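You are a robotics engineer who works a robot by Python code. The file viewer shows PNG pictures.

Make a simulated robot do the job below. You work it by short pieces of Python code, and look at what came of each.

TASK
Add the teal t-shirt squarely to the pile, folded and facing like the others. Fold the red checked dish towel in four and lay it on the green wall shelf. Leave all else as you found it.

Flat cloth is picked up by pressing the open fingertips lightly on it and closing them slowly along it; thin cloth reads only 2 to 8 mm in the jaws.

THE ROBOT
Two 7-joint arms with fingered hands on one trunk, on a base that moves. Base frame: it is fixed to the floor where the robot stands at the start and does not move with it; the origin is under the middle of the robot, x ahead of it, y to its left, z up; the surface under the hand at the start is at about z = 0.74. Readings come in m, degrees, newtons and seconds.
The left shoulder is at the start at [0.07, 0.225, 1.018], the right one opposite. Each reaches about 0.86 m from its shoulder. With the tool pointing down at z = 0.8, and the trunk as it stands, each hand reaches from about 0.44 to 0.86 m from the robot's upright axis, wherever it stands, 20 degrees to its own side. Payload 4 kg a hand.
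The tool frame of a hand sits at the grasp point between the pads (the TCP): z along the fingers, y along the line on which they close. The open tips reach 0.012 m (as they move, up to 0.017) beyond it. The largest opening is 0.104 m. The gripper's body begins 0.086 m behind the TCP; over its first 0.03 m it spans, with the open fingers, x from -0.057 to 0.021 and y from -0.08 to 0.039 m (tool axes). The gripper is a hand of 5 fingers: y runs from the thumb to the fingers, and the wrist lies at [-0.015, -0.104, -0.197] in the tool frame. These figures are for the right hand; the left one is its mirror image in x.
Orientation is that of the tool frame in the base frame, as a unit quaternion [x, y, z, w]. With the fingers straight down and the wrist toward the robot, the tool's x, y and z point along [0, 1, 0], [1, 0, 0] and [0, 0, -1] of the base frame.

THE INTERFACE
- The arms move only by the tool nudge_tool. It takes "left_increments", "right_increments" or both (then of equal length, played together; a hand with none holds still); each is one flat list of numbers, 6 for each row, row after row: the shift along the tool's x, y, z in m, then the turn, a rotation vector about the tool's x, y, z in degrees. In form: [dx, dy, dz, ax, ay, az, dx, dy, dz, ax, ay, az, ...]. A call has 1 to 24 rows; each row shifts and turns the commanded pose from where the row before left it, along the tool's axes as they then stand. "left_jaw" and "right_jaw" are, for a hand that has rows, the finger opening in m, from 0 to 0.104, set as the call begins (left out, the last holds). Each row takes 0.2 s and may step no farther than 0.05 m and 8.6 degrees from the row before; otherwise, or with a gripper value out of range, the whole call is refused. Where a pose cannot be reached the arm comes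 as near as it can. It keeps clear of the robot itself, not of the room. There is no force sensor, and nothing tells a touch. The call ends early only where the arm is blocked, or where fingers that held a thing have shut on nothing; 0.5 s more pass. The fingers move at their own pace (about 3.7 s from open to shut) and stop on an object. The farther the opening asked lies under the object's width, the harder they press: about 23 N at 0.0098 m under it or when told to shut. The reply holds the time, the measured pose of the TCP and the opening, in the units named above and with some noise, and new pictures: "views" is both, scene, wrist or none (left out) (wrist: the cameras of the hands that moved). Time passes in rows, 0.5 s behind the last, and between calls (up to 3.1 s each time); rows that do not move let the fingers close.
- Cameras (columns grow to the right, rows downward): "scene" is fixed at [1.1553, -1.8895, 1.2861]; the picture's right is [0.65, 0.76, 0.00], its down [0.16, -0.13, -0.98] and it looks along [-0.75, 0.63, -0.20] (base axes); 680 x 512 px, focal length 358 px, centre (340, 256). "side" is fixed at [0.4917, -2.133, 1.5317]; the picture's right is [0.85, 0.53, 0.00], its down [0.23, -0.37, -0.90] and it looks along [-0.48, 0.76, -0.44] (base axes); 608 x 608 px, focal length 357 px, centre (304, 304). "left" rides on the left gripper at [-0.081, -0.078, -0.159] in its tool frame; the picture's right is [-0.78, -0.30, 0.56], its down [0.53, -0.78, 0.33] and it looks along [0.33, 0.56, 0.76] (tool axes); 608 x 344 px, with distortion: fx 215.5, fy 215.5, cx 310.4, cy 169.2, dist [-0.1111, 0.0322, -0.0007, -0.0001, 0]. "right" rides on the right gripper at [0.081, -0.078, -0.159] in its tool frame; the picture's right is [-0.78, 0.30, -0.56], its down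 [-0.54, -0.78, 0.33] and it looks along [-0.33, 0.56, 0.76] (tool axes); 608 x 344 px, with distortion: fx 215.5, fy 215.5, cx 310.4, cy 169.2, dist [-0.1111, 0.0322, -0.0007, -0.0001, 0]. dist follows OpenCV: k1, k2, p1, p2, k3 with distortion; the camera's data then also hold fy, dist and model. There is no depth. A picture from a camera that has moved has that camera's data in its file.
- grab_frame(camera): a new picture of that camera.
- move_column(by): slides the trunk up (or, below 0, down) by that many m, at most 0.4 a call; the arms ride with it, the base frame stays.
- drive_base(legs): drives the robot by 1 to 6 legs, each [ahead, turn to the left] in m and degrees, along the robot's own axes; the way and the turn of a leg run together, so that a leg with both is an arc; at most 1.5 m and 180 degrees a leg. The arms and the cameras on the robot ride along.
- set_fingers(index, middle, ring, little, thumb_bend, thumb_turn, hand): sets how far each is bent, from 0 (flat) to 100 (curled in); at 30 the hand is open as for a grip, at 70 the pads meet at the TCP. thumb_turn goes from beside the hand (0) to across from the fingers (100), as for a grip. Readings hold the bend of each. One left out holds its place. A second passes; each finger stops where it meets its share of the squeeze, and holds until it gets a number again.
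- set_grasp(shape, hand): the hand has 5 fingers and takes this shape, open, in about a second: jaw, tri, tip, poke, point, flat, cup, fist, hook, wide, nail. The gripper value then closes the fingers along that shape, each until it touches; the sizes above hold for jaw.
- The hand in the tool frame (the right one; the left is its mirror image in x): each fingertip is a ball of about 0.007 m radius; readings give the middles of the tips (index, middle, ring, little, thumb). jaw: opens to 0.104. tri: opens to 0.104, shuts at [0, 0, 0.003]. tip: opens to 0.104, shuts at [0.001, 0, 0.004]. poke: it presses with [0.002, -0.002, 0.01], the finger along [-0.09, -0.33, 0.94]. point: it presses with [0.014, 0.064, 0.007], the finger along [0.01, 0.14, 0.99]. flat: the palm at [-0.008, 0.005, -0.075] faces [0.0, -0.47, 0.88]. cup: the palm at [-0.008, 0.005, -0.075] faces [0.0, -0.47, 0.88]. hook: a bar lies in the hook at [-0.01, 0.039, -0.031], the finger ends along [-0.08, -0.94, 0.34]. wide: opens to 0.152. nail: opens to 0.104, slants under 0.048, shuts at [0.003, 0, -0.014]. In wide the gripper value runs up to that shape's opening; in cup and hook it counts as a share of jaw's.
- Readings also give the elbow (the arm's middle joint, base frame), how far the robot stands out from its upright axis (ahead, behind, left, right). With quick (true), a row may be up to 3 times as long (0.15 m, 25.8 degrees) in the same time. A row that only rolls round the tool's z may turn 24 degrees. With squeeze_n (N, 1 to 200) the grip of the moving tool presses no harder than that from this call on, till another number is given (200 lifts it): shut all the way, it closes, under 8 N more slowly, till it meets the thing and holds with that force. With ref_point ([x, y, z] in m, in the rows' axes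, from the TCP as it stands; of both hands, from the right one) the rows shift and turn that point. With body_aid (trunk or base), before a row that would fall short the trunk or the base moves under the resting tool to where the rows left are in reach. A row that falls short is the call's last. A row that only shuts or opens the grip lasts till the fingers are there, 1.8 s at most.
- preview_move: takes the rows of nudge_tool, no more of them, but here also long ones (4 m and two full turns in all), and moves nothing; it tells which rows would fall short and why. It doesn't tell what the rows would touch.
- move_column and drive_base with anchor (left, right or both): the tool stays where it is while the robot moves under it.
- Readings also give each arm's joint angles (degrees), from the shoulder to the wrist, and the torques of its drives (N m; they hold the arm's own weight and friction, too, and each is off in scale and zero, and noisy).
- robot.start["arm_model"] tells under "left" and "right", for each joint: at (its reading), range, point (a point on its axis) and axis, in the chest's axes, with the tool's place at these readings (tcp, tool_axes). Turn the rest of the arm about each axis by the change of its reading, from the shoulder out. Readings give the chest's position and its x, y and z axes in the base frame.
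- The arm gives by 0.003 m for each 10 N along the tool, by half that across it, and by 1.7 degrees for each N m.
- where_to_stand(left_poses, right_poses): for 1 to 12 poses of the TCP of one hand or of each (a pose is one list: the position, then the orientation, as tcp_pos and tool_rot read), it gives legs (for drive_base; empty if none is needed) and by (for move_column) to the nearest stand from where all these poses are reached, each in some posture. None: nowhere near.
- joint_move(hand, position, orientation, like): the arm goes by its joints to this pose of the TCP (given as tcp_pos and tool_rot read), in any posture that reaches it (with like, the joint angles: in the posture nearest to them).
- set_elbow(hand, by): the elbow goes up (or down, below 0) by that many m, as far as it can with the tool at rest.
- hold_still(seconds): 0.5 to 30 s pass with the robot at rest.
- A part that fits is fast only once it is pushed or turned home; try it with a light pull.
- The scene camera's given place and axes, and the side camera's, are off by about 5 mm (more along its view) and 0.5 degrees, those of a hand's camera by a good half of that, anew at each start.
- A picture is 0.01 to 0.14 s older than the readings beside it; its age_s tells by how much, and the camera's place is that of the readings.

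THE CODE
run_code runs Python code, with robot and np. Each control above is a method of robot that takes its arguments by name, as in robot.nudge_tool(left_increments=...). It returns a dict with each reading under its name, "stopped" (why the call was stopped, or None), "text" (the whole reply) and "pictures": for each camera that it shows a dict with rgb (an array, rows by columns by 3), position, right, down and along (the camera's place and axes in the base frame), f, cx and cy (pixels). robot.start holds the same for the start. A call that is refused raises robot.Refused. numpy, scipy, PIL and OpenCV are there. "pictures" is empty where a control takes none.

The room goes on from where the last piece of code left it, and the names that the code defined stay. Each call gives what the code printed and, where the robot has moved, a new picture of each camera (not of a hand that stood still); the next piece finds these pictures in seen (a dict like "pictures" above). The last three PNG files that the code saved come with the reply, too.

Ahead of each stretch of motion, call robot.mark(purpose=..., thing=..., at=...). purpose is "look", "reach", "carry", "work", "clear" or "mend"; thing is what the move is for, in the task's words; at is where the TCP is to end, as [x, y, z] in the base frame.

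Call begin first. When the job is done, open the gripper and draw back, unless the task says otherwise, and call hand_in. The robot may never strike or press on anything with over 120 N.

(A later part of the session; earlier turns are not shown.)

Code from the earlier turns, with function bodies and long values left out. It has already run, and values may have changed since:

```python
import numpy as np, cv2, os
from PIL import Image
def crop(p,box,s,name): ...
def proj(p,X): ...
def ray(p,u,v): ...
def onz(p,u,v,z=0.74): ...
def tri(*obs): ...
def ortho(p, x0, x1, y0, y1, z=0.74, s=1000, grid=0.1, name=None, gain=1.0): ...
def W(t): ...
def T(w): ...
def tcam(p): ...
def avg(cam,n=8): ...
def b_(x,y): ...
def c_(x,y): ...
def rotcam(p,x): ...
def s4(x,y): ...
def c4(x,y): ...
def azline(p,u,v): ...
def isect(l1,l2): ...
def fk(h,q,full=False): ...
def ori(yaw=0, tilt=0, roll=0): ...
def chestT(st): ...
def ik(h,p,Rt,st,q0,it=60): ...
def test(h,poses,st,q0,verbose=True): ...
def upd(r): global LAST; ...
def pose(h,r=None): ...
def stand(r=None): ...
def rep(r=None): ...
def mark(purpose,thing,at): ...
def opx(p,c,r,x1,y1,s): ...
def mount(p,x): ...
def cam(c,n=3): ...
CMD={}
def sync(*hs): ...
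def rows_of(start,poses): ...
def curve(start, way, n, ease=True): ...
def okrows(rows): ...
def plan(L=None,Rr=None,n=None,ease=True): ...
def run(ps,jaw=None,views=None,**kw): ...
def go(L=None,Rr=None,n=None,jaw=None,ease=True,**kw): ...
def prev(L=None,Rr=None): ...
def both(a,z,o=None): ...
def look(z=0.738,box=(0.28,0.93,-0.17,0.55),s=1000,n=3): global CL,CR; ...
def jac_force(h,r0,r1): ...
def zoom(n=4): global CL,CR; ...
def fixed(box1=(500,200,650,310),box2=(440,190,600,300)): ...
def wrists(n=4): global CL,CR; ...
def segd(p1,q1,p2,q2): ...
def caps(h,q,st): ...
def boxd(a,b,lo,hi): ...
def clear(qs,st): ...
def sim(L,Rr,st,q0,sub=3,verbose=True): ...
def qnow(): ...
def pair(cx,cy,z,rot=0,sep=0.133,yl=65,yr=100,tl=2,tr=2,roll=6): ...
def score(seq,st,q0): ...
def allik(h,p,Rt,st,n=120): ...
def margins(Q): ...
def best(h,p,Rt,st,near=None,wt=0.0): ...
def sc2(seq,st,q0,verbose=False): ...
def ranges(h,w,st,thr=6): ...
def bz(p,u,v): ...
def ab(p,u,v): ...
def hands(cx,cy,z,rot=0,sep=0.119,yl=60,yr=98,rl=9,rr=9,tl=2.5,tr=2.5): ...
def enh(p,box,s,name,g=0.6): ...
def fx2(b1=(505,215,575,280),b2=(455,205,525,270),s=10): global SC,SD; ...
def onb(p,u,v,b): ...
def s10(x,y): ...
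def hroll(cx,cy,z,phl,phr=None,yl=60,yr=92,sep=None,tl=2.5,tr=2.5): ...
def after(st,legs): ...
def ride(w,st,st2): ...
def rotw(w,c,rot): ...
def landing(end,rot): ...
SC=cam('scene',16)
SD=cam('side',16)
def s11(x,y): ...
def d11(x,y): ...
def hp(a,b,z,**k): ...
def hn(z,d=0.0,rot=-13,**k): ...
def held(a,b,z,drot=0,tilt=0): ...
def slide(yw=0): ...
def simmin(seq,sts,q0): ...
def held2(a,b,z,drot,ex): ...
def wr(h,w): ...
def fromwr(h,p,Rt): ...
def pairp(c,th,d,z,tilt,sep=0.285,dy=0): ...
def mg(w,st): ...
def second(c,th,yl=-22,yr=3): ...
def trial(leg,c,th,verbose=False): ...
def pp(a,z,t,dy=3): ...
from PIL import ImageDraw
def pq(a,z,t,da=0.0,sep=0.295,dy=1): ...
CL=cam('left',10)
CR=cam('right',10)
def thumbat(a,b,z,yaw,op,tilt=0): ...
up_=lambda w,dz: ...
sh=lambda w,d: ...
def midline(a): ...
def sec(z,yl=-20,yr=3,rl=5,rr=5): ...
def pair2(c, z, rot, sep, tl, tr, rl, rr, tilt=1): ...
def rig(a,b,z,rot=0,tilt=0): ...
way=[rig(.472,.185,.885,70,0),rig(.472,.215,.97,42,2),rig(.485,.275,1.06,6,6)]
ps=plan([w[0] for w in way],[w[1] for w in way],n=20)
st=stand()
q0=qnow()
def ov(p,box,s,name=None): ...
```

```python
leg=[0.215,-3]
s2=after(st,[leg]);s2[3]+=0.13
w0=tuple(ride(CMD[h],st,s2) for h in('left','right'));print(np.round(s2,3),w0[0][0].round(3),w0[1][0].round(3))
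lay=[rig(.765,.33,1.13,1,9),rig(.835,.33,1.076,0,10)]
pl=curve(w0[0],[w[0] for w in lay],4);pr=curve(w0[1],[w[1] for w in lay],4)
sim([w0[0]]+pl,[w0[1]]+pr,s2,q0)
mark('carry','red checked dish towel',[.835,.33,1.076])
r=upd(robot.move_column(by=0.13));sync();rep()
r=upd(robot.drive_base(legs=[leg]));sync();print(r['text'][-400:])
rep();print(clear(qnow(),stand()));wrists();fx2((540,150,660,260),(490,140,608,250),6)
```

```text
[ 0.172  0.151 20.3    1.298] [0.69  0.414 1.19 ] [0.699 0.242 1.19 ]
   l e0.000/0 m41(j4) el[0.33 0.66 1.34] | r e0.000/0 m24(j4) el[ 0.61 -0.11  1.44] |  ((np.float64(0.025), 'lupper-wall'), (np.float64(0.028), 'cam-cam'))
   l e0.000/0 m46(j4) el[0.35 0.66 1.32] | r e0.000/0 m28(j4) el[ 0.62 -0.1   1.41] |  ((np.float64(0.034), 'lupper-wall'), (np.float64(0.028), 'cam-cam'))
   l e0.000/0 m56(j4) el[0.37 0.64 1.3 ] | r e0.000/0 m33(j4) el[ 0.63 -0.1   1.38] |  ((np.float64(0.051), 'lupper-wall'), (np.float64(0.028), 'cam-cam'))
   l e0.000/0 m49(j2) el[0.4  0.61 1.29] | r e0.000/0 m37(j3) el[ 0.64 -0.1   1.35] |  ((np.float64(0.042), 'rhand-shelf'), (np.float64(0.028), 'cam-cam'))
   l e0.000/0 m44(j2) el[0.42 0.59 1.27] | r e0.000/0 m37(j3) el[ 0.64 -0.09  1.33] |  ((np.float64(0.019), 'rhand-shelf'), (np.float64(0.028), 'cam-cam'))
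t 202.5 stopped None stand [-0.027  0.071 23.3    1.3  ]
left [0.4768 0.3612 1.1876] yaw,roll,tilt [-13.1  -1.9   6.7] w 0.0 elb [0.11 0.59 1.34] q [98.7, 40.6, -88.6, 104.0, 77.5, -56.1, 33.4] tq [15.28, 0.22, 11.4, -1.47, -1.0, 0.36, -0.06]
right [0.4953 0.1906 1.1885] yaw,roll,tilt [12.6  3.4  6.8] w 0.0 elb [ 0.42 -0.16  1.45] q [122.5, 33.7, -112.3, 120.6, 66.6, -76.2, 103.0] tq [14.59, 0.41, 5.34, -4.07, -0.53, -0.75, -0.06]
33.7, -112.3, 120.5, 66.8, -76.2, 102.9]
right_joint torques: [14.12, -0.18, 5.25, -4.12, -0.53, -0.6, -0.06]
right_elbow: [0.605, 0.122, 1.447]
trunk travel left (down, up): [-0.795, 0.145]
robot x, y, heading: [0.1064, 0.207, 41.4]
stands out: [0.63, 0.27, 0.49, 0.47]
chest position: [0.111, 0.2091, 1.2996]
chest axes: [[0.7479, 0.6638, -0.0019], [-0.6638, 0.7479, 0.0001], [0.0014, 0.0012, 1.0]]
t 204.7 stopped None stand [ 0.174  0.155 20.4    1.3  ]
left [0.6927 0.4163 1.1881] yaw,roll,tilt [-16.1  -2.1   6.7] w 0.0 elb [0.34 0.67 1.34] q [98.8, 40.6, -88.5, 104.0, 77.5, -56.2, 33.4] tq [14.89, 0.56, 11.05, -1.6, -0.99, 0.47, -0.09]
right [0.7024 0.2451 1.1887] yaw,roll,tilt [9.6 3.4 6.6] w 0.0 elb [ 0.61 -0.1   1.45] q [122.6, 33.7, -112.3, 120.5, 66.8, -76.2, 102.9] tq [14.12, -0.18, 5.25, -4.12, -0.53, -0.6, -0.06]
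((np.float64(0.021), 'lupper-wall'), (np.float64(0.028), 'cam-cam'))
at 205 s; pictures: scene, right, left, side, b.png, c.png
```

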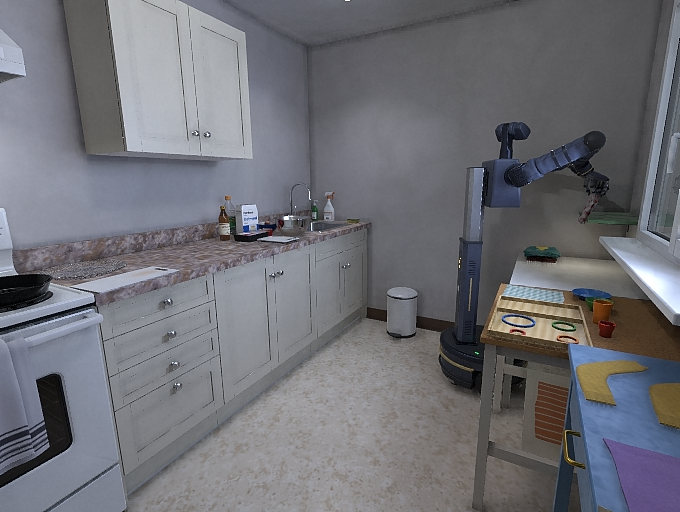

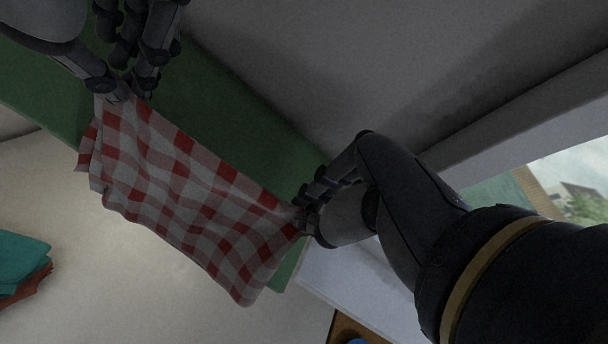

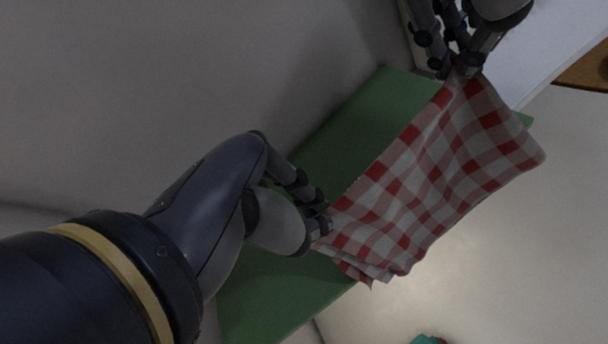

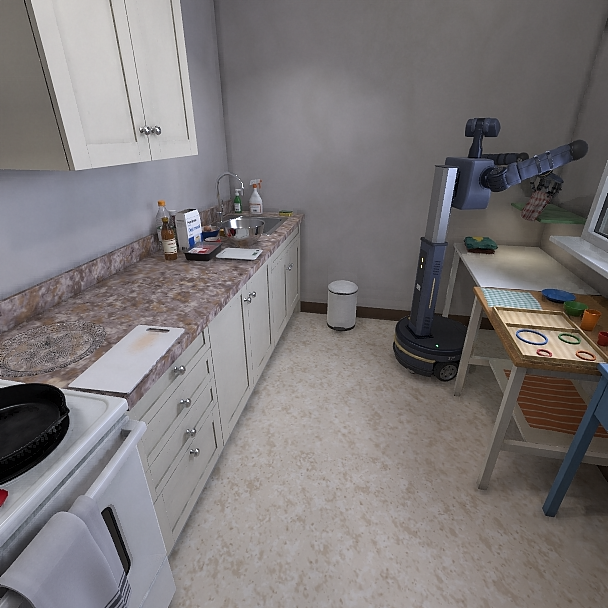

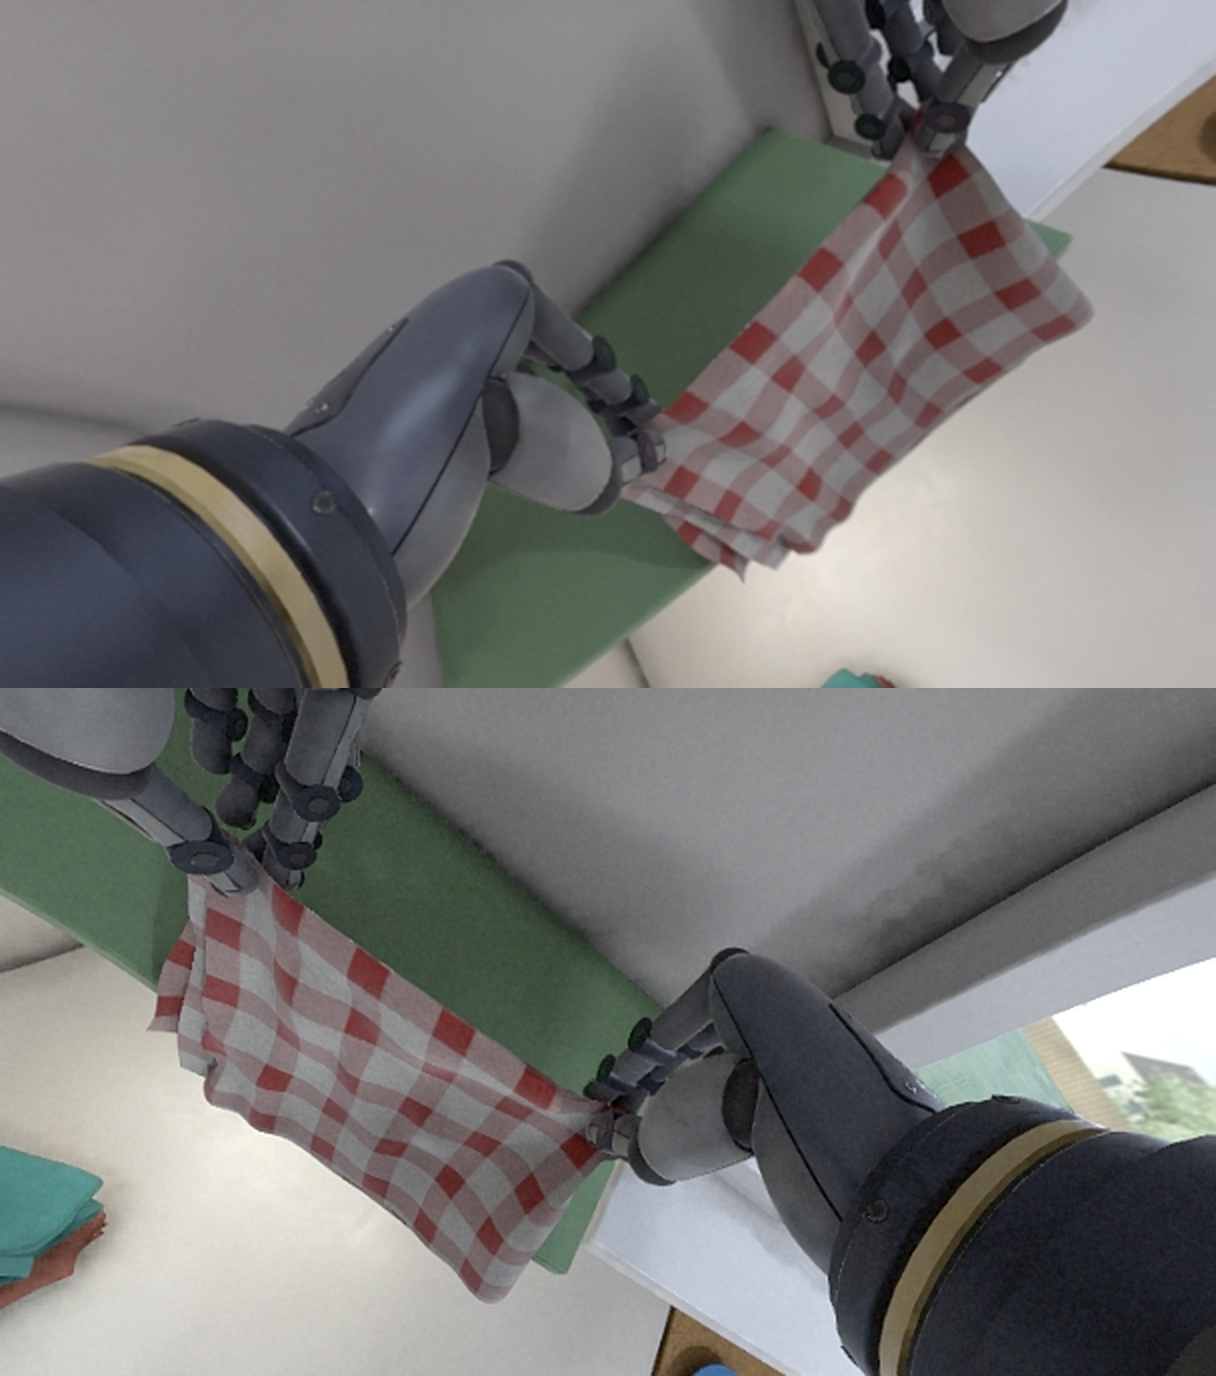

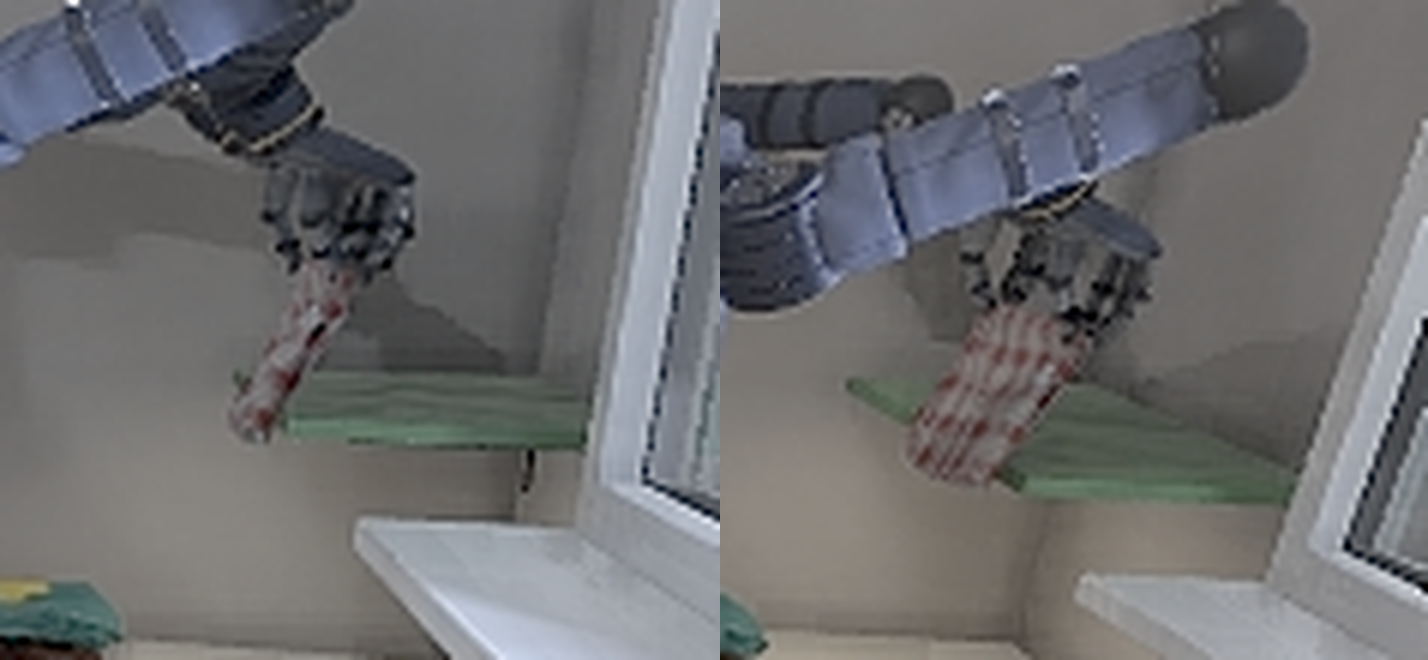

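```python
fr=tri((CL,1072/2,234/2),(CR,566/2,(1272-688)/2));print('front right',fr)
for z in(1.052,1.057):
    print(z,'back right',onz(CL,770/2,128/2,z).round(3),'back',onz(CL,590/2,305/2,z).round(3),onz(CR,660/2,(1005-688)/2,z).round(3),onz(CR,400/2,(780-688)/2,z).round(3),'front',onz(CL,620/2,640/2,z).round(3),onz(CR,80/2,(930-688)/2,z).round(3))
lay=[rig(.765,.335,1.135,2,9),rig(.838,.338,1.080,0,10)]
ps=plan([w[0] for w in lay],[w[1] for w in lay],n=12)
q=sim(ps['left'][2::3],ps['right'][2::3],stand(),qnow());print(q)
prev(ps['left'],ps['right'])
```

```text
front right (array([0.6537, 0.1769, 1.0674]), [0.0029, 0.0029])
1.052 back right [0.924 0.164 1.052] back [0.93  0.422 1.052] [0.934 0.195 1.052] [0.939 0.541 1.052] front [0.657 0.549 1.052] [0.662 0.518 1.052]
1.057 back right [0.917 0.168 1.057] back [0.924 0.421 1.057] [0.928 0.196 1.057] [0.933 0.537 1.057] front [0.655 0.546 1.057] [0.661 0.514 1.057]
   l e0.000/0 m47(j4) el[0.35 0.66 1.33] | r e0.000/0 m28(j4) el[ 0.62 -0.1   1.41] |  ((np.float64(0.031), 'lupper-wall'), (np.float64(0.028), 'cam-cam'))
   l e0.000/0 m55(j2) el[0.38 0.64 1.31] | r e0.000/0 m34(j4) el[ 0.63 -0.1   1.38] |  ((np.float64(0.048), 'lupper-wall'), (np.float64(0.028), 'cam-cam'))
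   l e0.000/0 m49(j2) el[0.4  0.62 1.29] | r e0.000/0 m37(j3) el[ 0.64 -0.09  1.35] |  ((np.float64(0.046), 'lhand-shelf'), (np.float64(0.028), 'cam-cam'))
   l e0.000/0 m44(j2) el[0.42 0.59 1.27] | r e0.000/0 m37(j3) el[ 0.64 -0.08  1.34] |  ((np.float64(0.023), 'rhand-shelf'), (np.float64(0.028), 'cam-cam'))
{'left': array([ 85.2691,  20.6845, -89.8524,  64.5937,  82.5404, -39.3908,
         6.5542]), 'right': array([  98.8606,   32.0572, -110.3499,   96.2016,   45.3111,  -66.8039,
         95.2314])}
every row is in reach
at 205 s; pictures: scene, side
```

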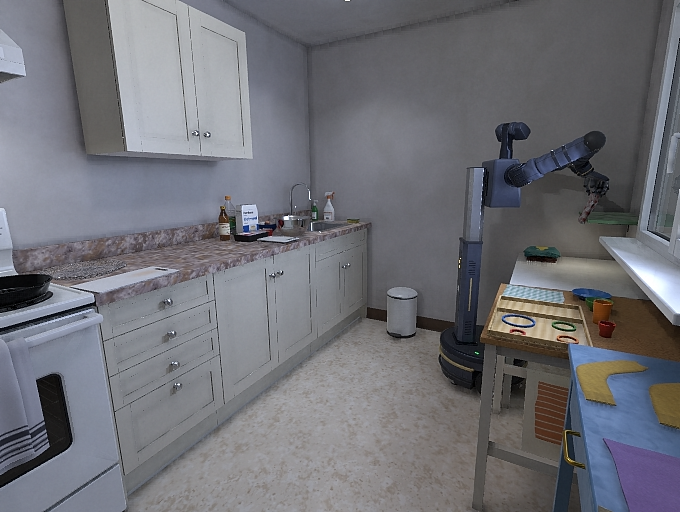

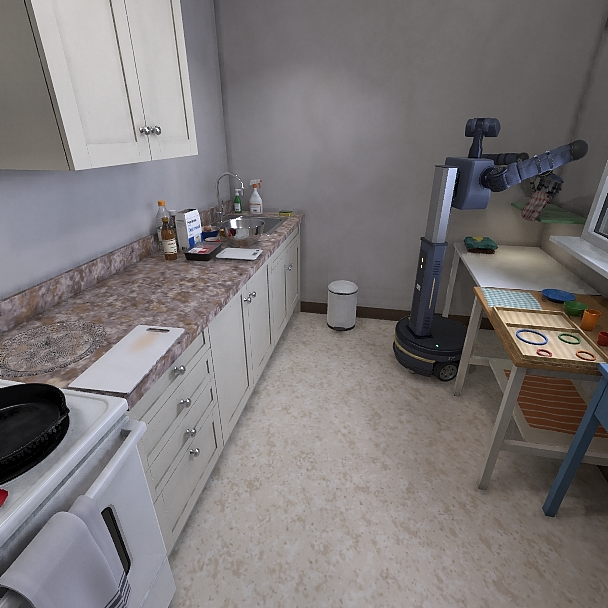

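```python
lay=[rig(.77,.335,1.135,2,8),rig(.848,.338,1.088,0,7)]
ps=plan([w[0] for w in lay],[w[1] for w in lay],n=12)
print(simmin(list(zip(ps['left'],ps['right'])),[stand()]*30,qnow()))
mark('carry','red checked dish towel',[.848,.338,1.085])
r=run(ps)
rep();wrists();fx2((560,170,660,240),(508,165,608,235),7)
look(z=1.065,box=(0.60,0.95,0.12,0.56),s=1500)
```

```text
(0.0, 25, {'lupper-wall': 0.024, 'cam-cam': 0.028, 'lhand-shelf': 0.032})
t 207.9 stopped None stand [ 0.173  0.155 20.4    1.299]
left [0.8463 0.4226 1.0886] yaw,roll,tilt [-19.2  -1.7   7.3] w 0.0 elb [0.43 0.58 1.28] q [86.2, 17.3, -88.1, 58.9, 86.5, -44.5, 2.5] tq [19.37, 1.3, 8.88, -0.7, -0.87, 0.87, -0.01]
right [0.8461 0.2515 1.089 ] yaw,roll,tilt [6.5 2.9 8.1] w 0.0 elb [ 0.64 -0.07  1.38] q [107.1, 29.4, -119.7, 93.8, 54.9, -60.3, 95.6] tq [18.58, 1.05, 5.25, -3.46, -0.71, -0.66, 0.03]
at 208 s; pictures: scene, right, left, side, b.png, c.png, a.png
```

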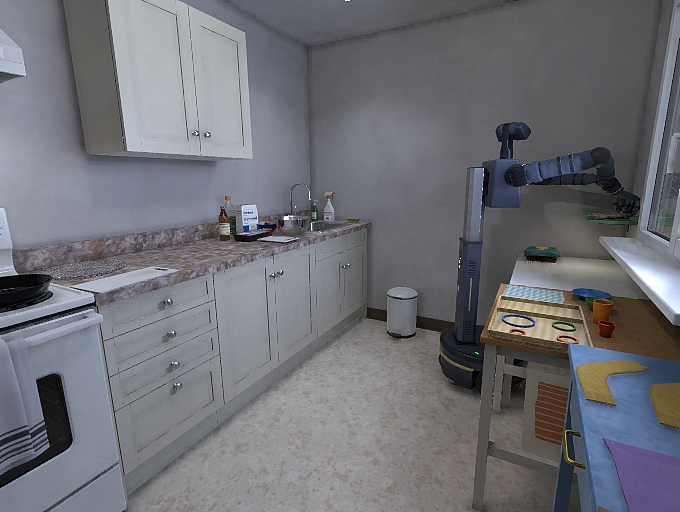

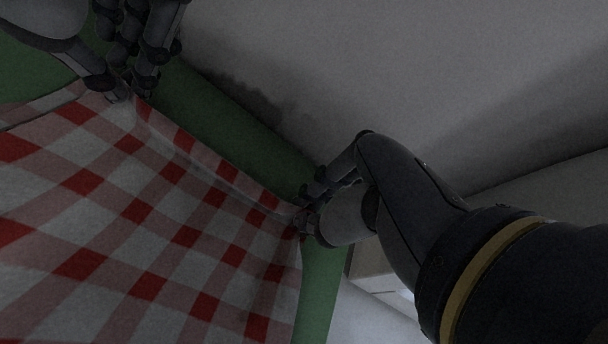

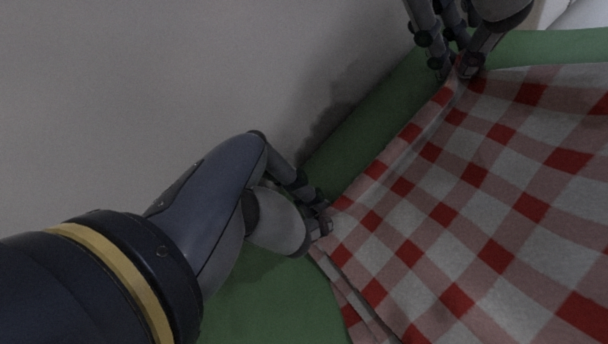

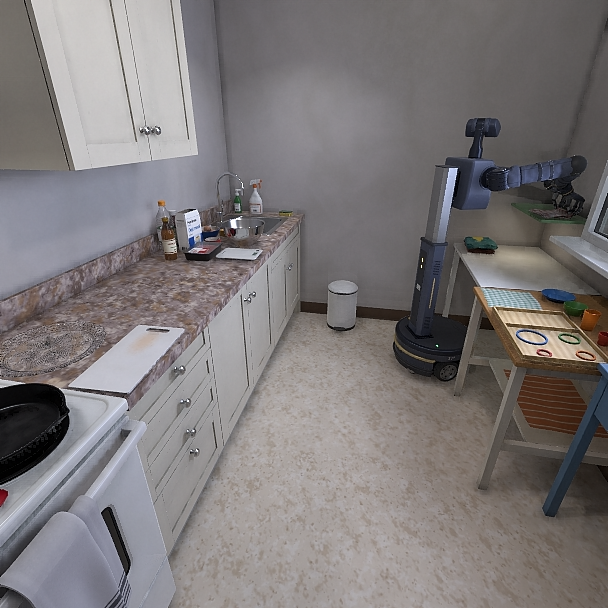

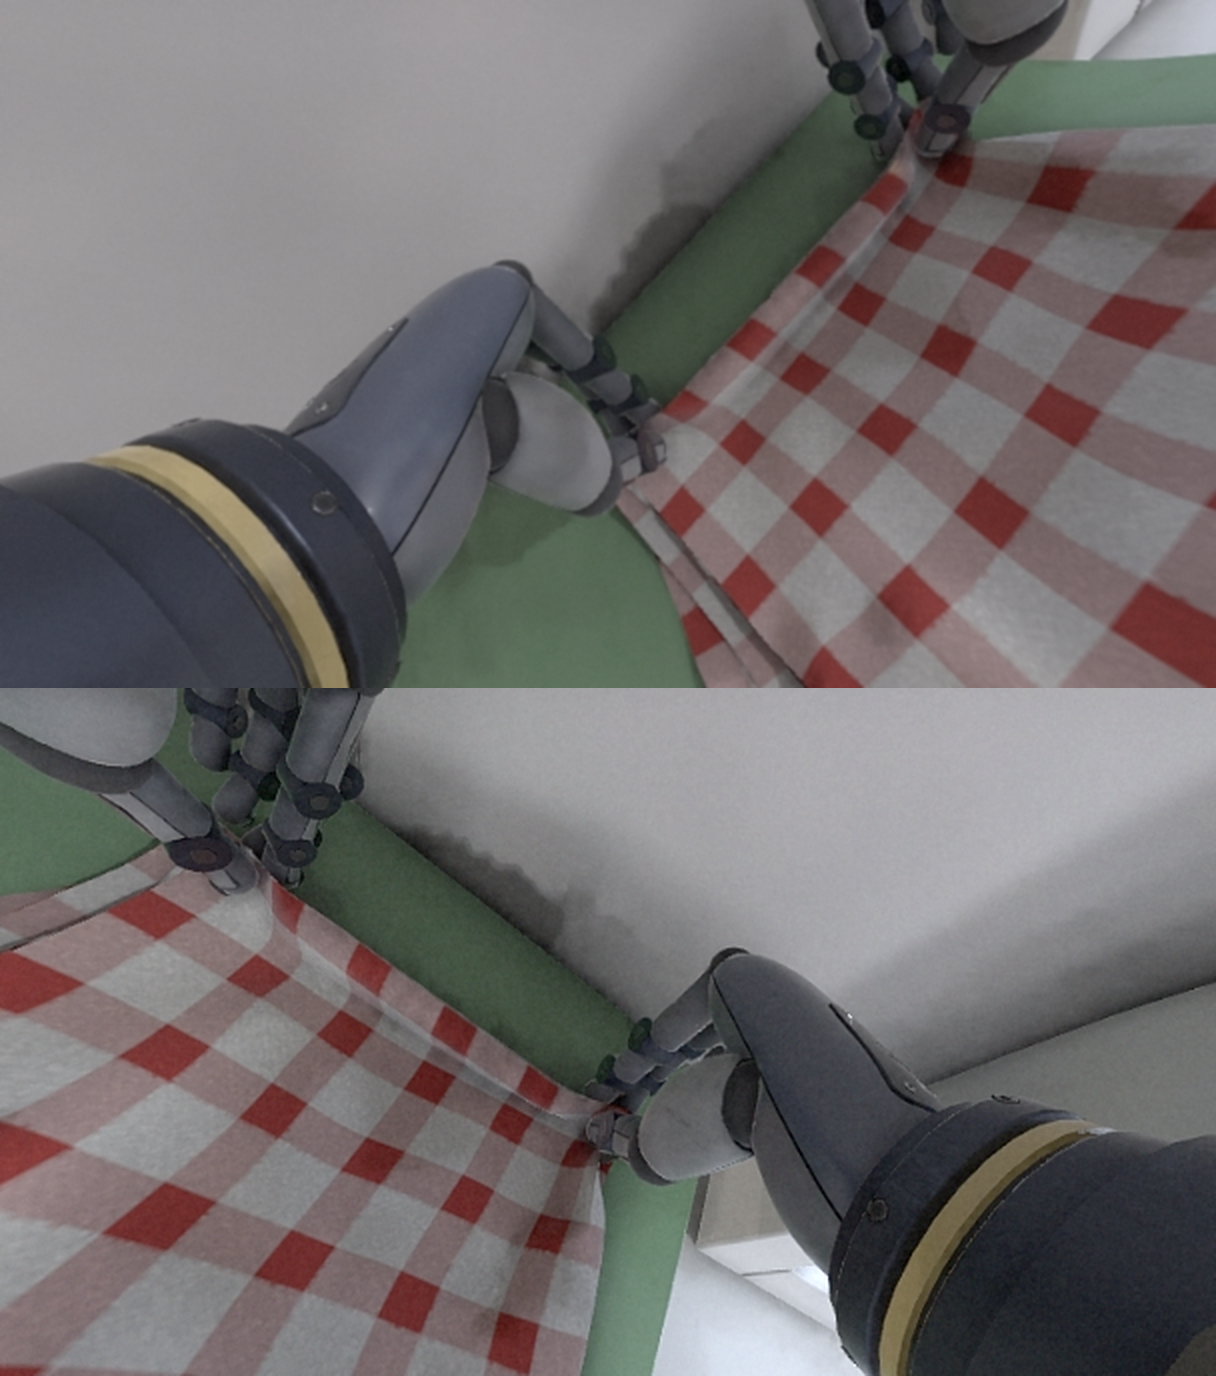

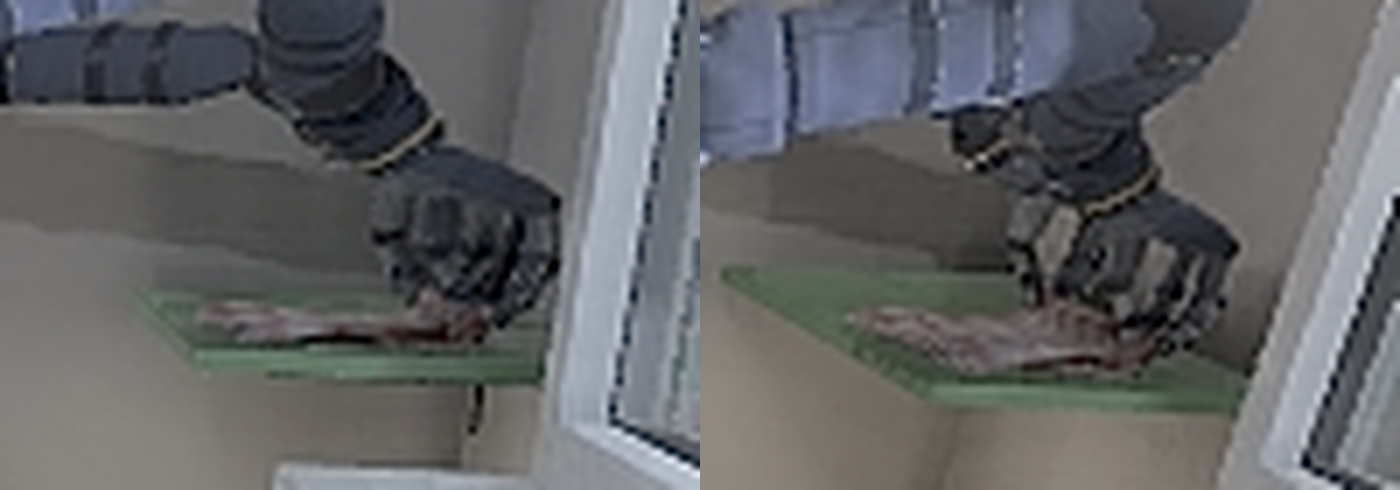

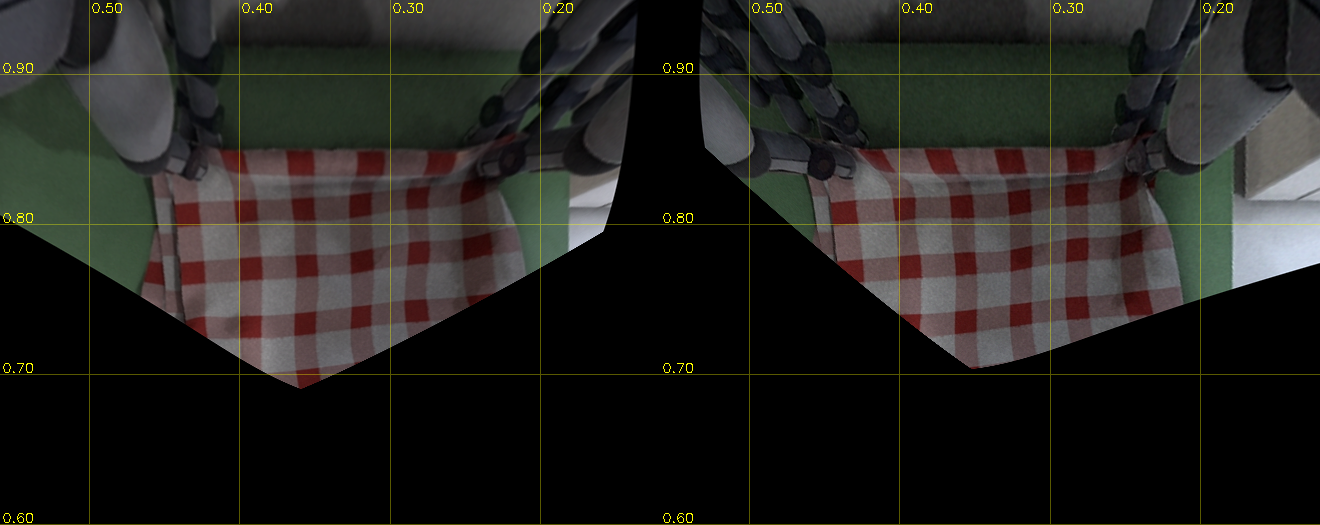

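```python
mark('clear','red checked dish towel',[.76,.338,1.19])
w=rig(.855,.338,1.088,0,7)
r=go([w[0]],[w[1]],n=6,jaw=0.04)
way=[rig(.852,.338,1.125,0,7),rig(.81,.338,1.165,0,5),rig(.765,.338,1.18,0,2)]
ps=plan([w[0] for w in way],[w[1] for w in way],n=8)
print(simmin(list(zip(ps['left'],ps['right'])),[stand()]*30,qnow()))
r=run(ps)
rep();wrists();fx2((560,170,660,240),(508,165,608,235),7)
look(z=1.066,box=(0.62,0.95,0.14,0.54),s=1700)
```

```text
(0.0, 29, {'lhand-back': 0.035, 'cam-cam': 0.028})
t 213.0 stopped None stand [ 0.173  0.155 20.4    1.299]
left [0.7623 0.4231 1.1807] yaw,roll,tilt [-18.9  -3.3   2.9] w 0.0403 elb [0.39 0.63 1.33] q [96.4, 29.2, -87.3, 80.8, 88.0, -57.2, 15.4] tq [17.13, 0.09, 11.09, -0.66, -0.36, 0.87, 0.16]
right [0.7633 0.2514 1.1813] yaw,roll,tilt [6.1 3.7 3.1] w 0.0396 elb [ 0.62 -0.09  1.43] q [119.1, 32.1, -113.6, 106.2, 70.5, -71.5, 94.0] tq [15.7, -0.69, 5.94, -3.94, -0.66, 0.0, 0.09]
at 213 s; pictures: scene, right, left, side, b.png, c.png, a.png
```

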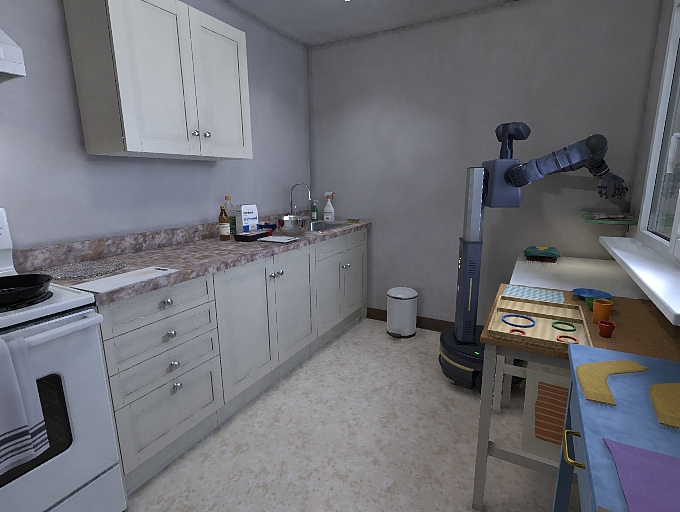

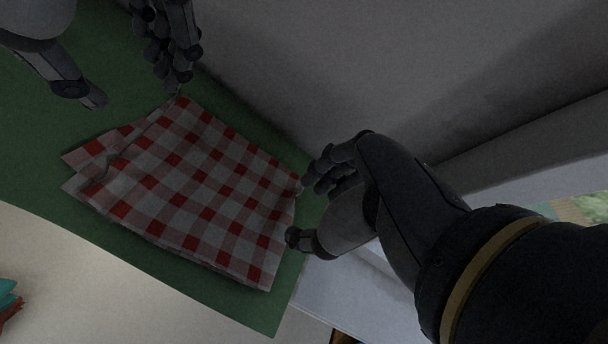

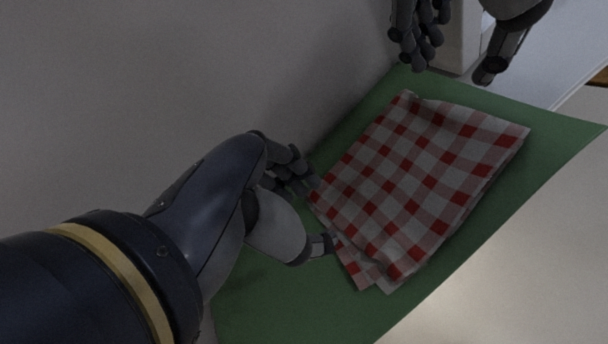

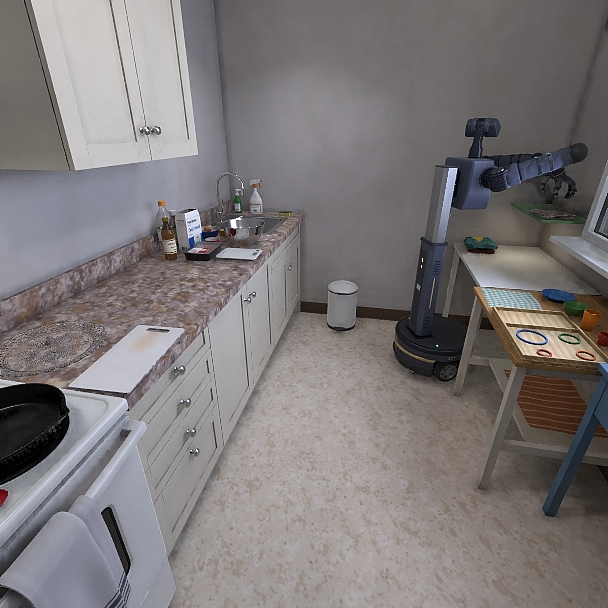

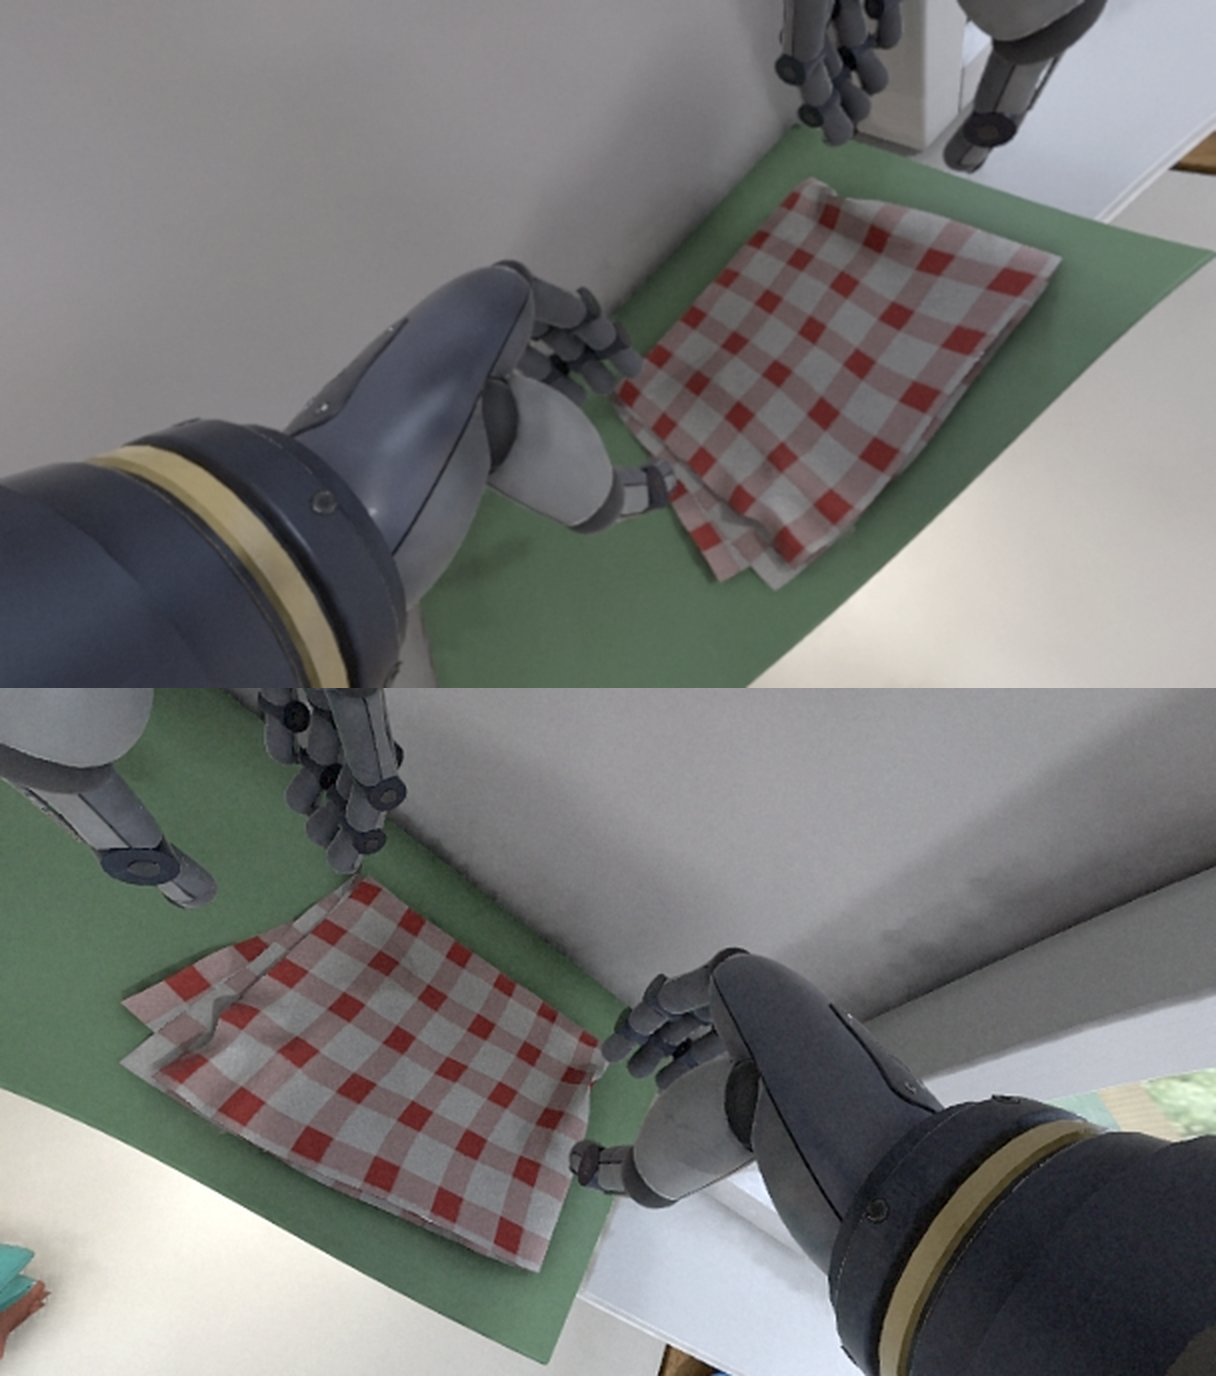

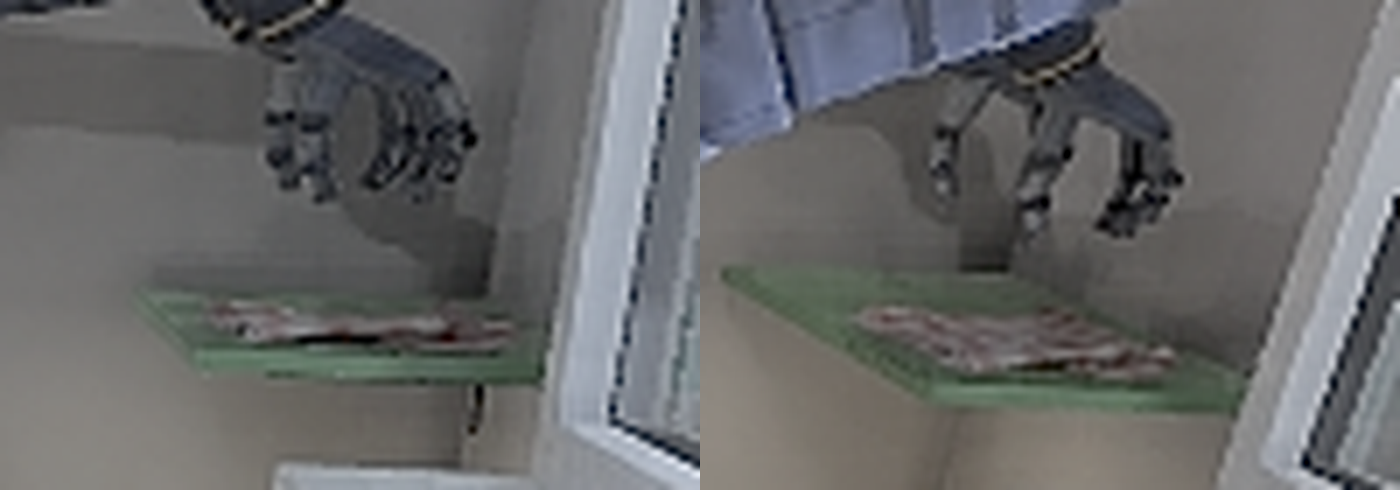

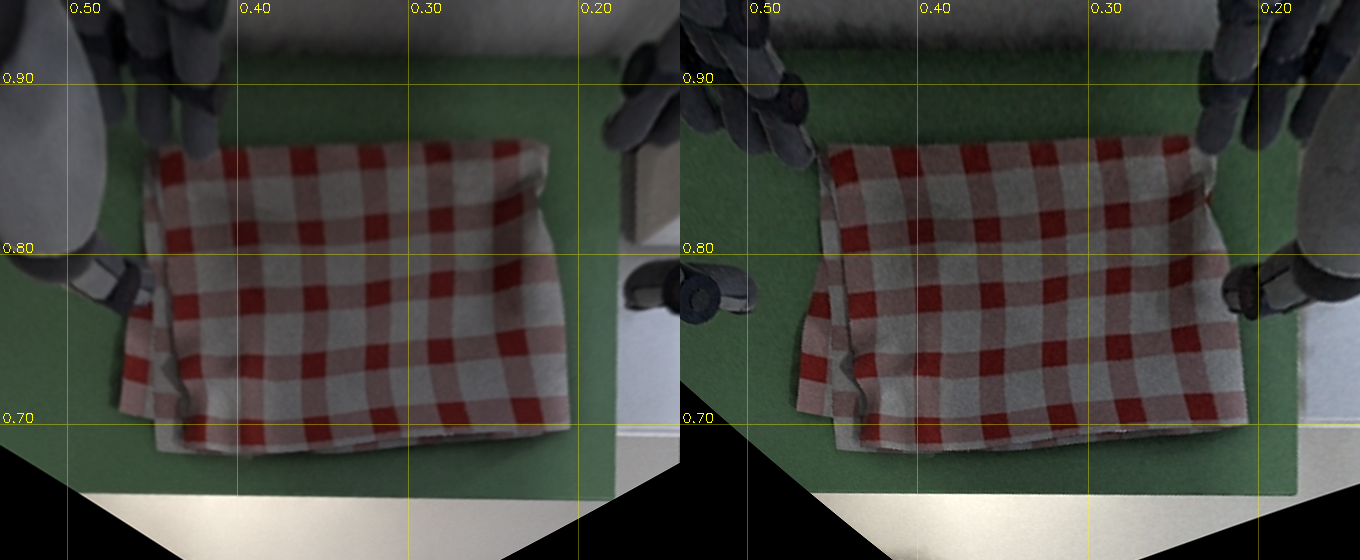

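```python
CL=cam('left',12);CR=cam('right',12)
for n_,l,r_ in(('bottom corner',(718,583),(122,1002)),('2nd corner',(778,590),(120,1063)),('top corner',(790,567),(156,1080)),('front right',(1062,258),(538,1272)),('shelf corner',(1213,252),(548,1364)),('red',(878,454),(312,1143)),('red2',(830,505),(238,1107)),('red mid',(832,352),(425,1113))):
    print(n_,tri((CL,l[0]/2,l[1]/2),(CR,r_[0]/2,(r_[1]-688)/2)))
def g(im): return np.clip(255*(im/255.)**0.6*1.15,0,255).astype(np.uint8)
a=g(ortho(CL,0.66,0.80,0.34,0.50,z=1.064,s=4200,grid=0.02));b=g(ortho(CR,0.66,0.80,0.34,0.50,z=1.064,s=4200,grid=0.02))
Image.fromarray(np.hstack([a,b])).save('a.png')
```

```text
bottom corner (array([0.7086, 0.472 , 1.0634]), [0.0005, 0.0005])
2nd corner (array([0.6844, 0.4453, 1.0686]), [0.0011, 0.0011])
top corner (array([0.6878, 0.4331, 1.0605]), [0.0006, 0.0006])
front right (array([0.6987, 0.2056, 1.0666]), [0.0017, 0.0017])
shelf corner (array([0.6578, 0.1698, 1.0534]), [0.0013, 0.0013])
red (array([0.6979, 0.3538, 1.0692]), [0.0011, 0.0011])
red2 (array([0.6946, 0.3919, 1.0755]), [0.0004, 0.0004])
red mid (array([0.7568, 0.3172, 1.0495]), [0.0056, 0.0056])
at 213 s; pictures: a.png
```

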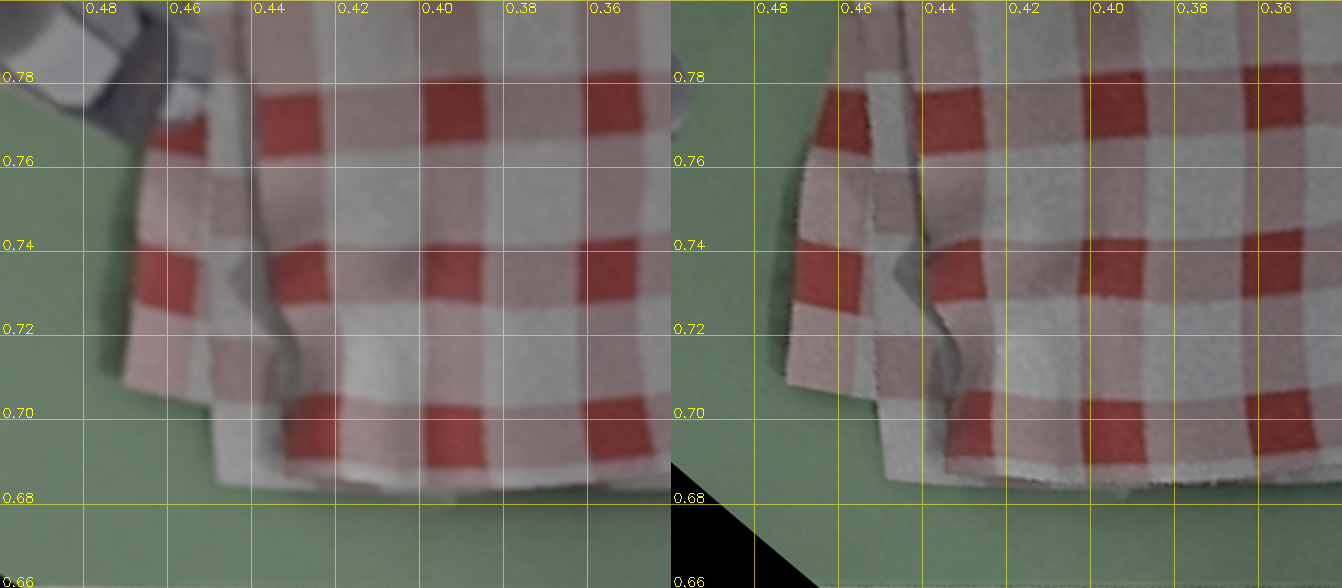

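```python
def thumbL(a,b,z,yaw=8,tilt=25):
    Rt=ori(yaw,tilt,0);return (np.array([a,b,z])-Rt@np.array([-.0005,-.0278,.003]),Rt)
wL=[thumbL(.70,.422,1.12,2,20),thumbL(.692,.422,1.083),thumbL(.692,.422,1.067),thumbL(.693,.443,1.067)]
pl=curve(CMD['left'],wL[:2],8)+wL[2:]
q=sim(pl,[None]*len(pl),stand(),qnow());print(q)
prev(pl,None)
```

```text
l e0.000/0 m54(j2) el[0.38 0.63 1.33] |  ((np.float64(0.056), 'lupper-wall'), (np.float64(0.026), 'cam-cam'))
   l e0.000/0 m55(j4) el[0.37 0.64 1.33] |  ((np.float64(0.047), 'lupper-wall'), (np.float64(0.024), 'cam-cam'))
   l e0.000/0 m49(j4) el[0.36 0.65 1.33] |  ((np.float64(0.04), 'lupper-wall'), (np.float64(0.027), 'cam-cam'))
   l e0.000/0 m43(j4) el[0.36 0.66 1.33] |  ((np.float64(0.033), 'lupper-wall'), (np.float64(0.037), 'cam-cam'))
   l e0.000/0 m38(j4) el[0.35 0.66 1.31] |  ((np.float64(0.029), 'lupper-wall'), (np.float64(0.052), 'cam-cam'))
   l e0.000/0 m34(j4) el[0.35 0.66 1.3 ] |  ((np.float64(0.028), 'lupper-wall'), (np.float64(0.069), 'cam-cam'))
   l e0.000/0 m31(j4) el[0.35 0.66 1.28] |  ((np.float64(0.028), 'lupper-wall'), (np.float64(0.09), 'cam-cam'))
   l e0.000/0 m30(j4) el[0.35 0.66 1.27] |  ((np.float64(0.029), 'lupper-wall'), (np.float64(0.109), 'cam-cam'))
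   l e0.000/0 m31(j4) el[0.35 0.66 1.26] |  ((np.float64(0.022), 'lhand-shelf'), (np.float64(0.123), 'cam-cam'))
   l e0.000/0 m32(j4) el[0.34 0.67 1.26] |  ((np.float64(0.021), 'lupper-wall'), (np.float64(0.126), 'cam-cam'))
{'left': array([ 82.4576,  40.4977, -96.2444, 112.4003,  18.1111, -60.2312,
        83.0332]), 'right': [119.1, 32.1, -113.6, 106.2, 70.5, -71.5, 94.0]}
every row is in reach
at 213 s; pictures: scene, side
```

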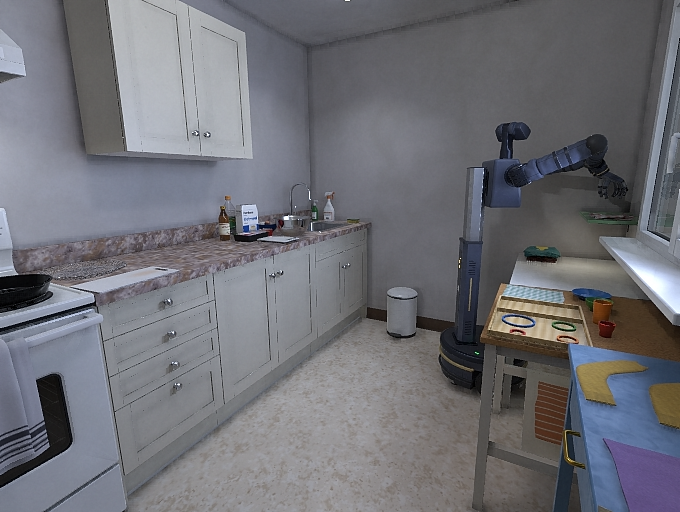

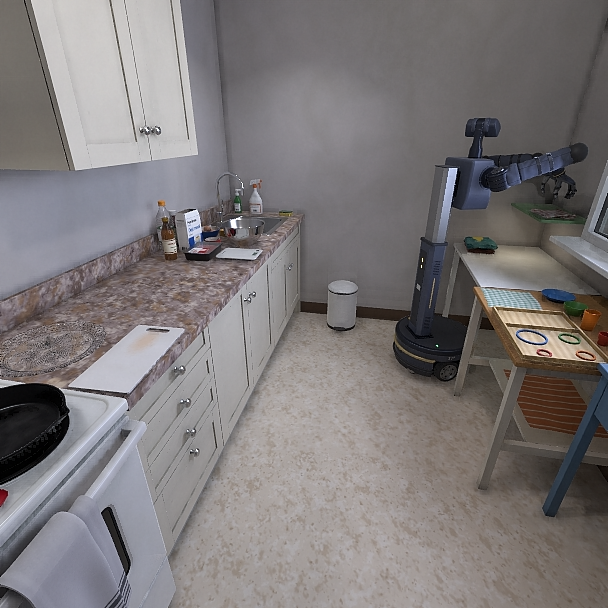

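```python
YW,TI=22,22
wL=[thumbL(.705,.422,1.125,6,15),thumbL(.692,.421,1.088,YW,TI),thumbL(.692,.421,1.066,YW,TI)]
ps=plan(wL,None,n=11)
print(simmin([(x,None) for x in ps['left']+[thumbL(.693,.443,1.066,YW,TI)]],[stand()]*30,qnow()))
mark('mend','red checked dish towel',thumbL(.693,.442,1.066,YW,TI)[0])
r=run(ps)
rep();print(CMD['left'][0]);wrists()
look(z=1.064,box=(0.62,0.95,0.14,0.54),s=1700)
```

```text
(0.0, 33, {'cam-cam': 0.021, 'lhand-shelf': 0.021})
t 215.7 stopped None stand [ 0.173  0.155 20.4    1.295]
left [0.7112 0.4293 1.0837] yaw,roll,tilt [21.9 -0.1 22. ] w 0.04 elb [0.38 0.64 1.28] q [87.3, 31.3, -99.3, 111.9, 23.9, -79.1, 94.2] tq [12.17, -0.15, 8.15, -0.37, -0.89, -0.08, 0.05]
right [0.7618 0.2508 1.1821] yaw,roll,tilt [6.1 3.8 3.2] w 0.0396 elb [ 0.62 -0.09  1.43] q [119.6, 32.1, -113.3, 106.0, 71.1, -71.7, 93.5] tq [15.17, -0.32, 5.9, -3.8, -0.72, 0.07, 0.14]
[0.7147 0.4307 1.0792]
at 216 s; pictures: scene, left, side, b.png, a.png
```

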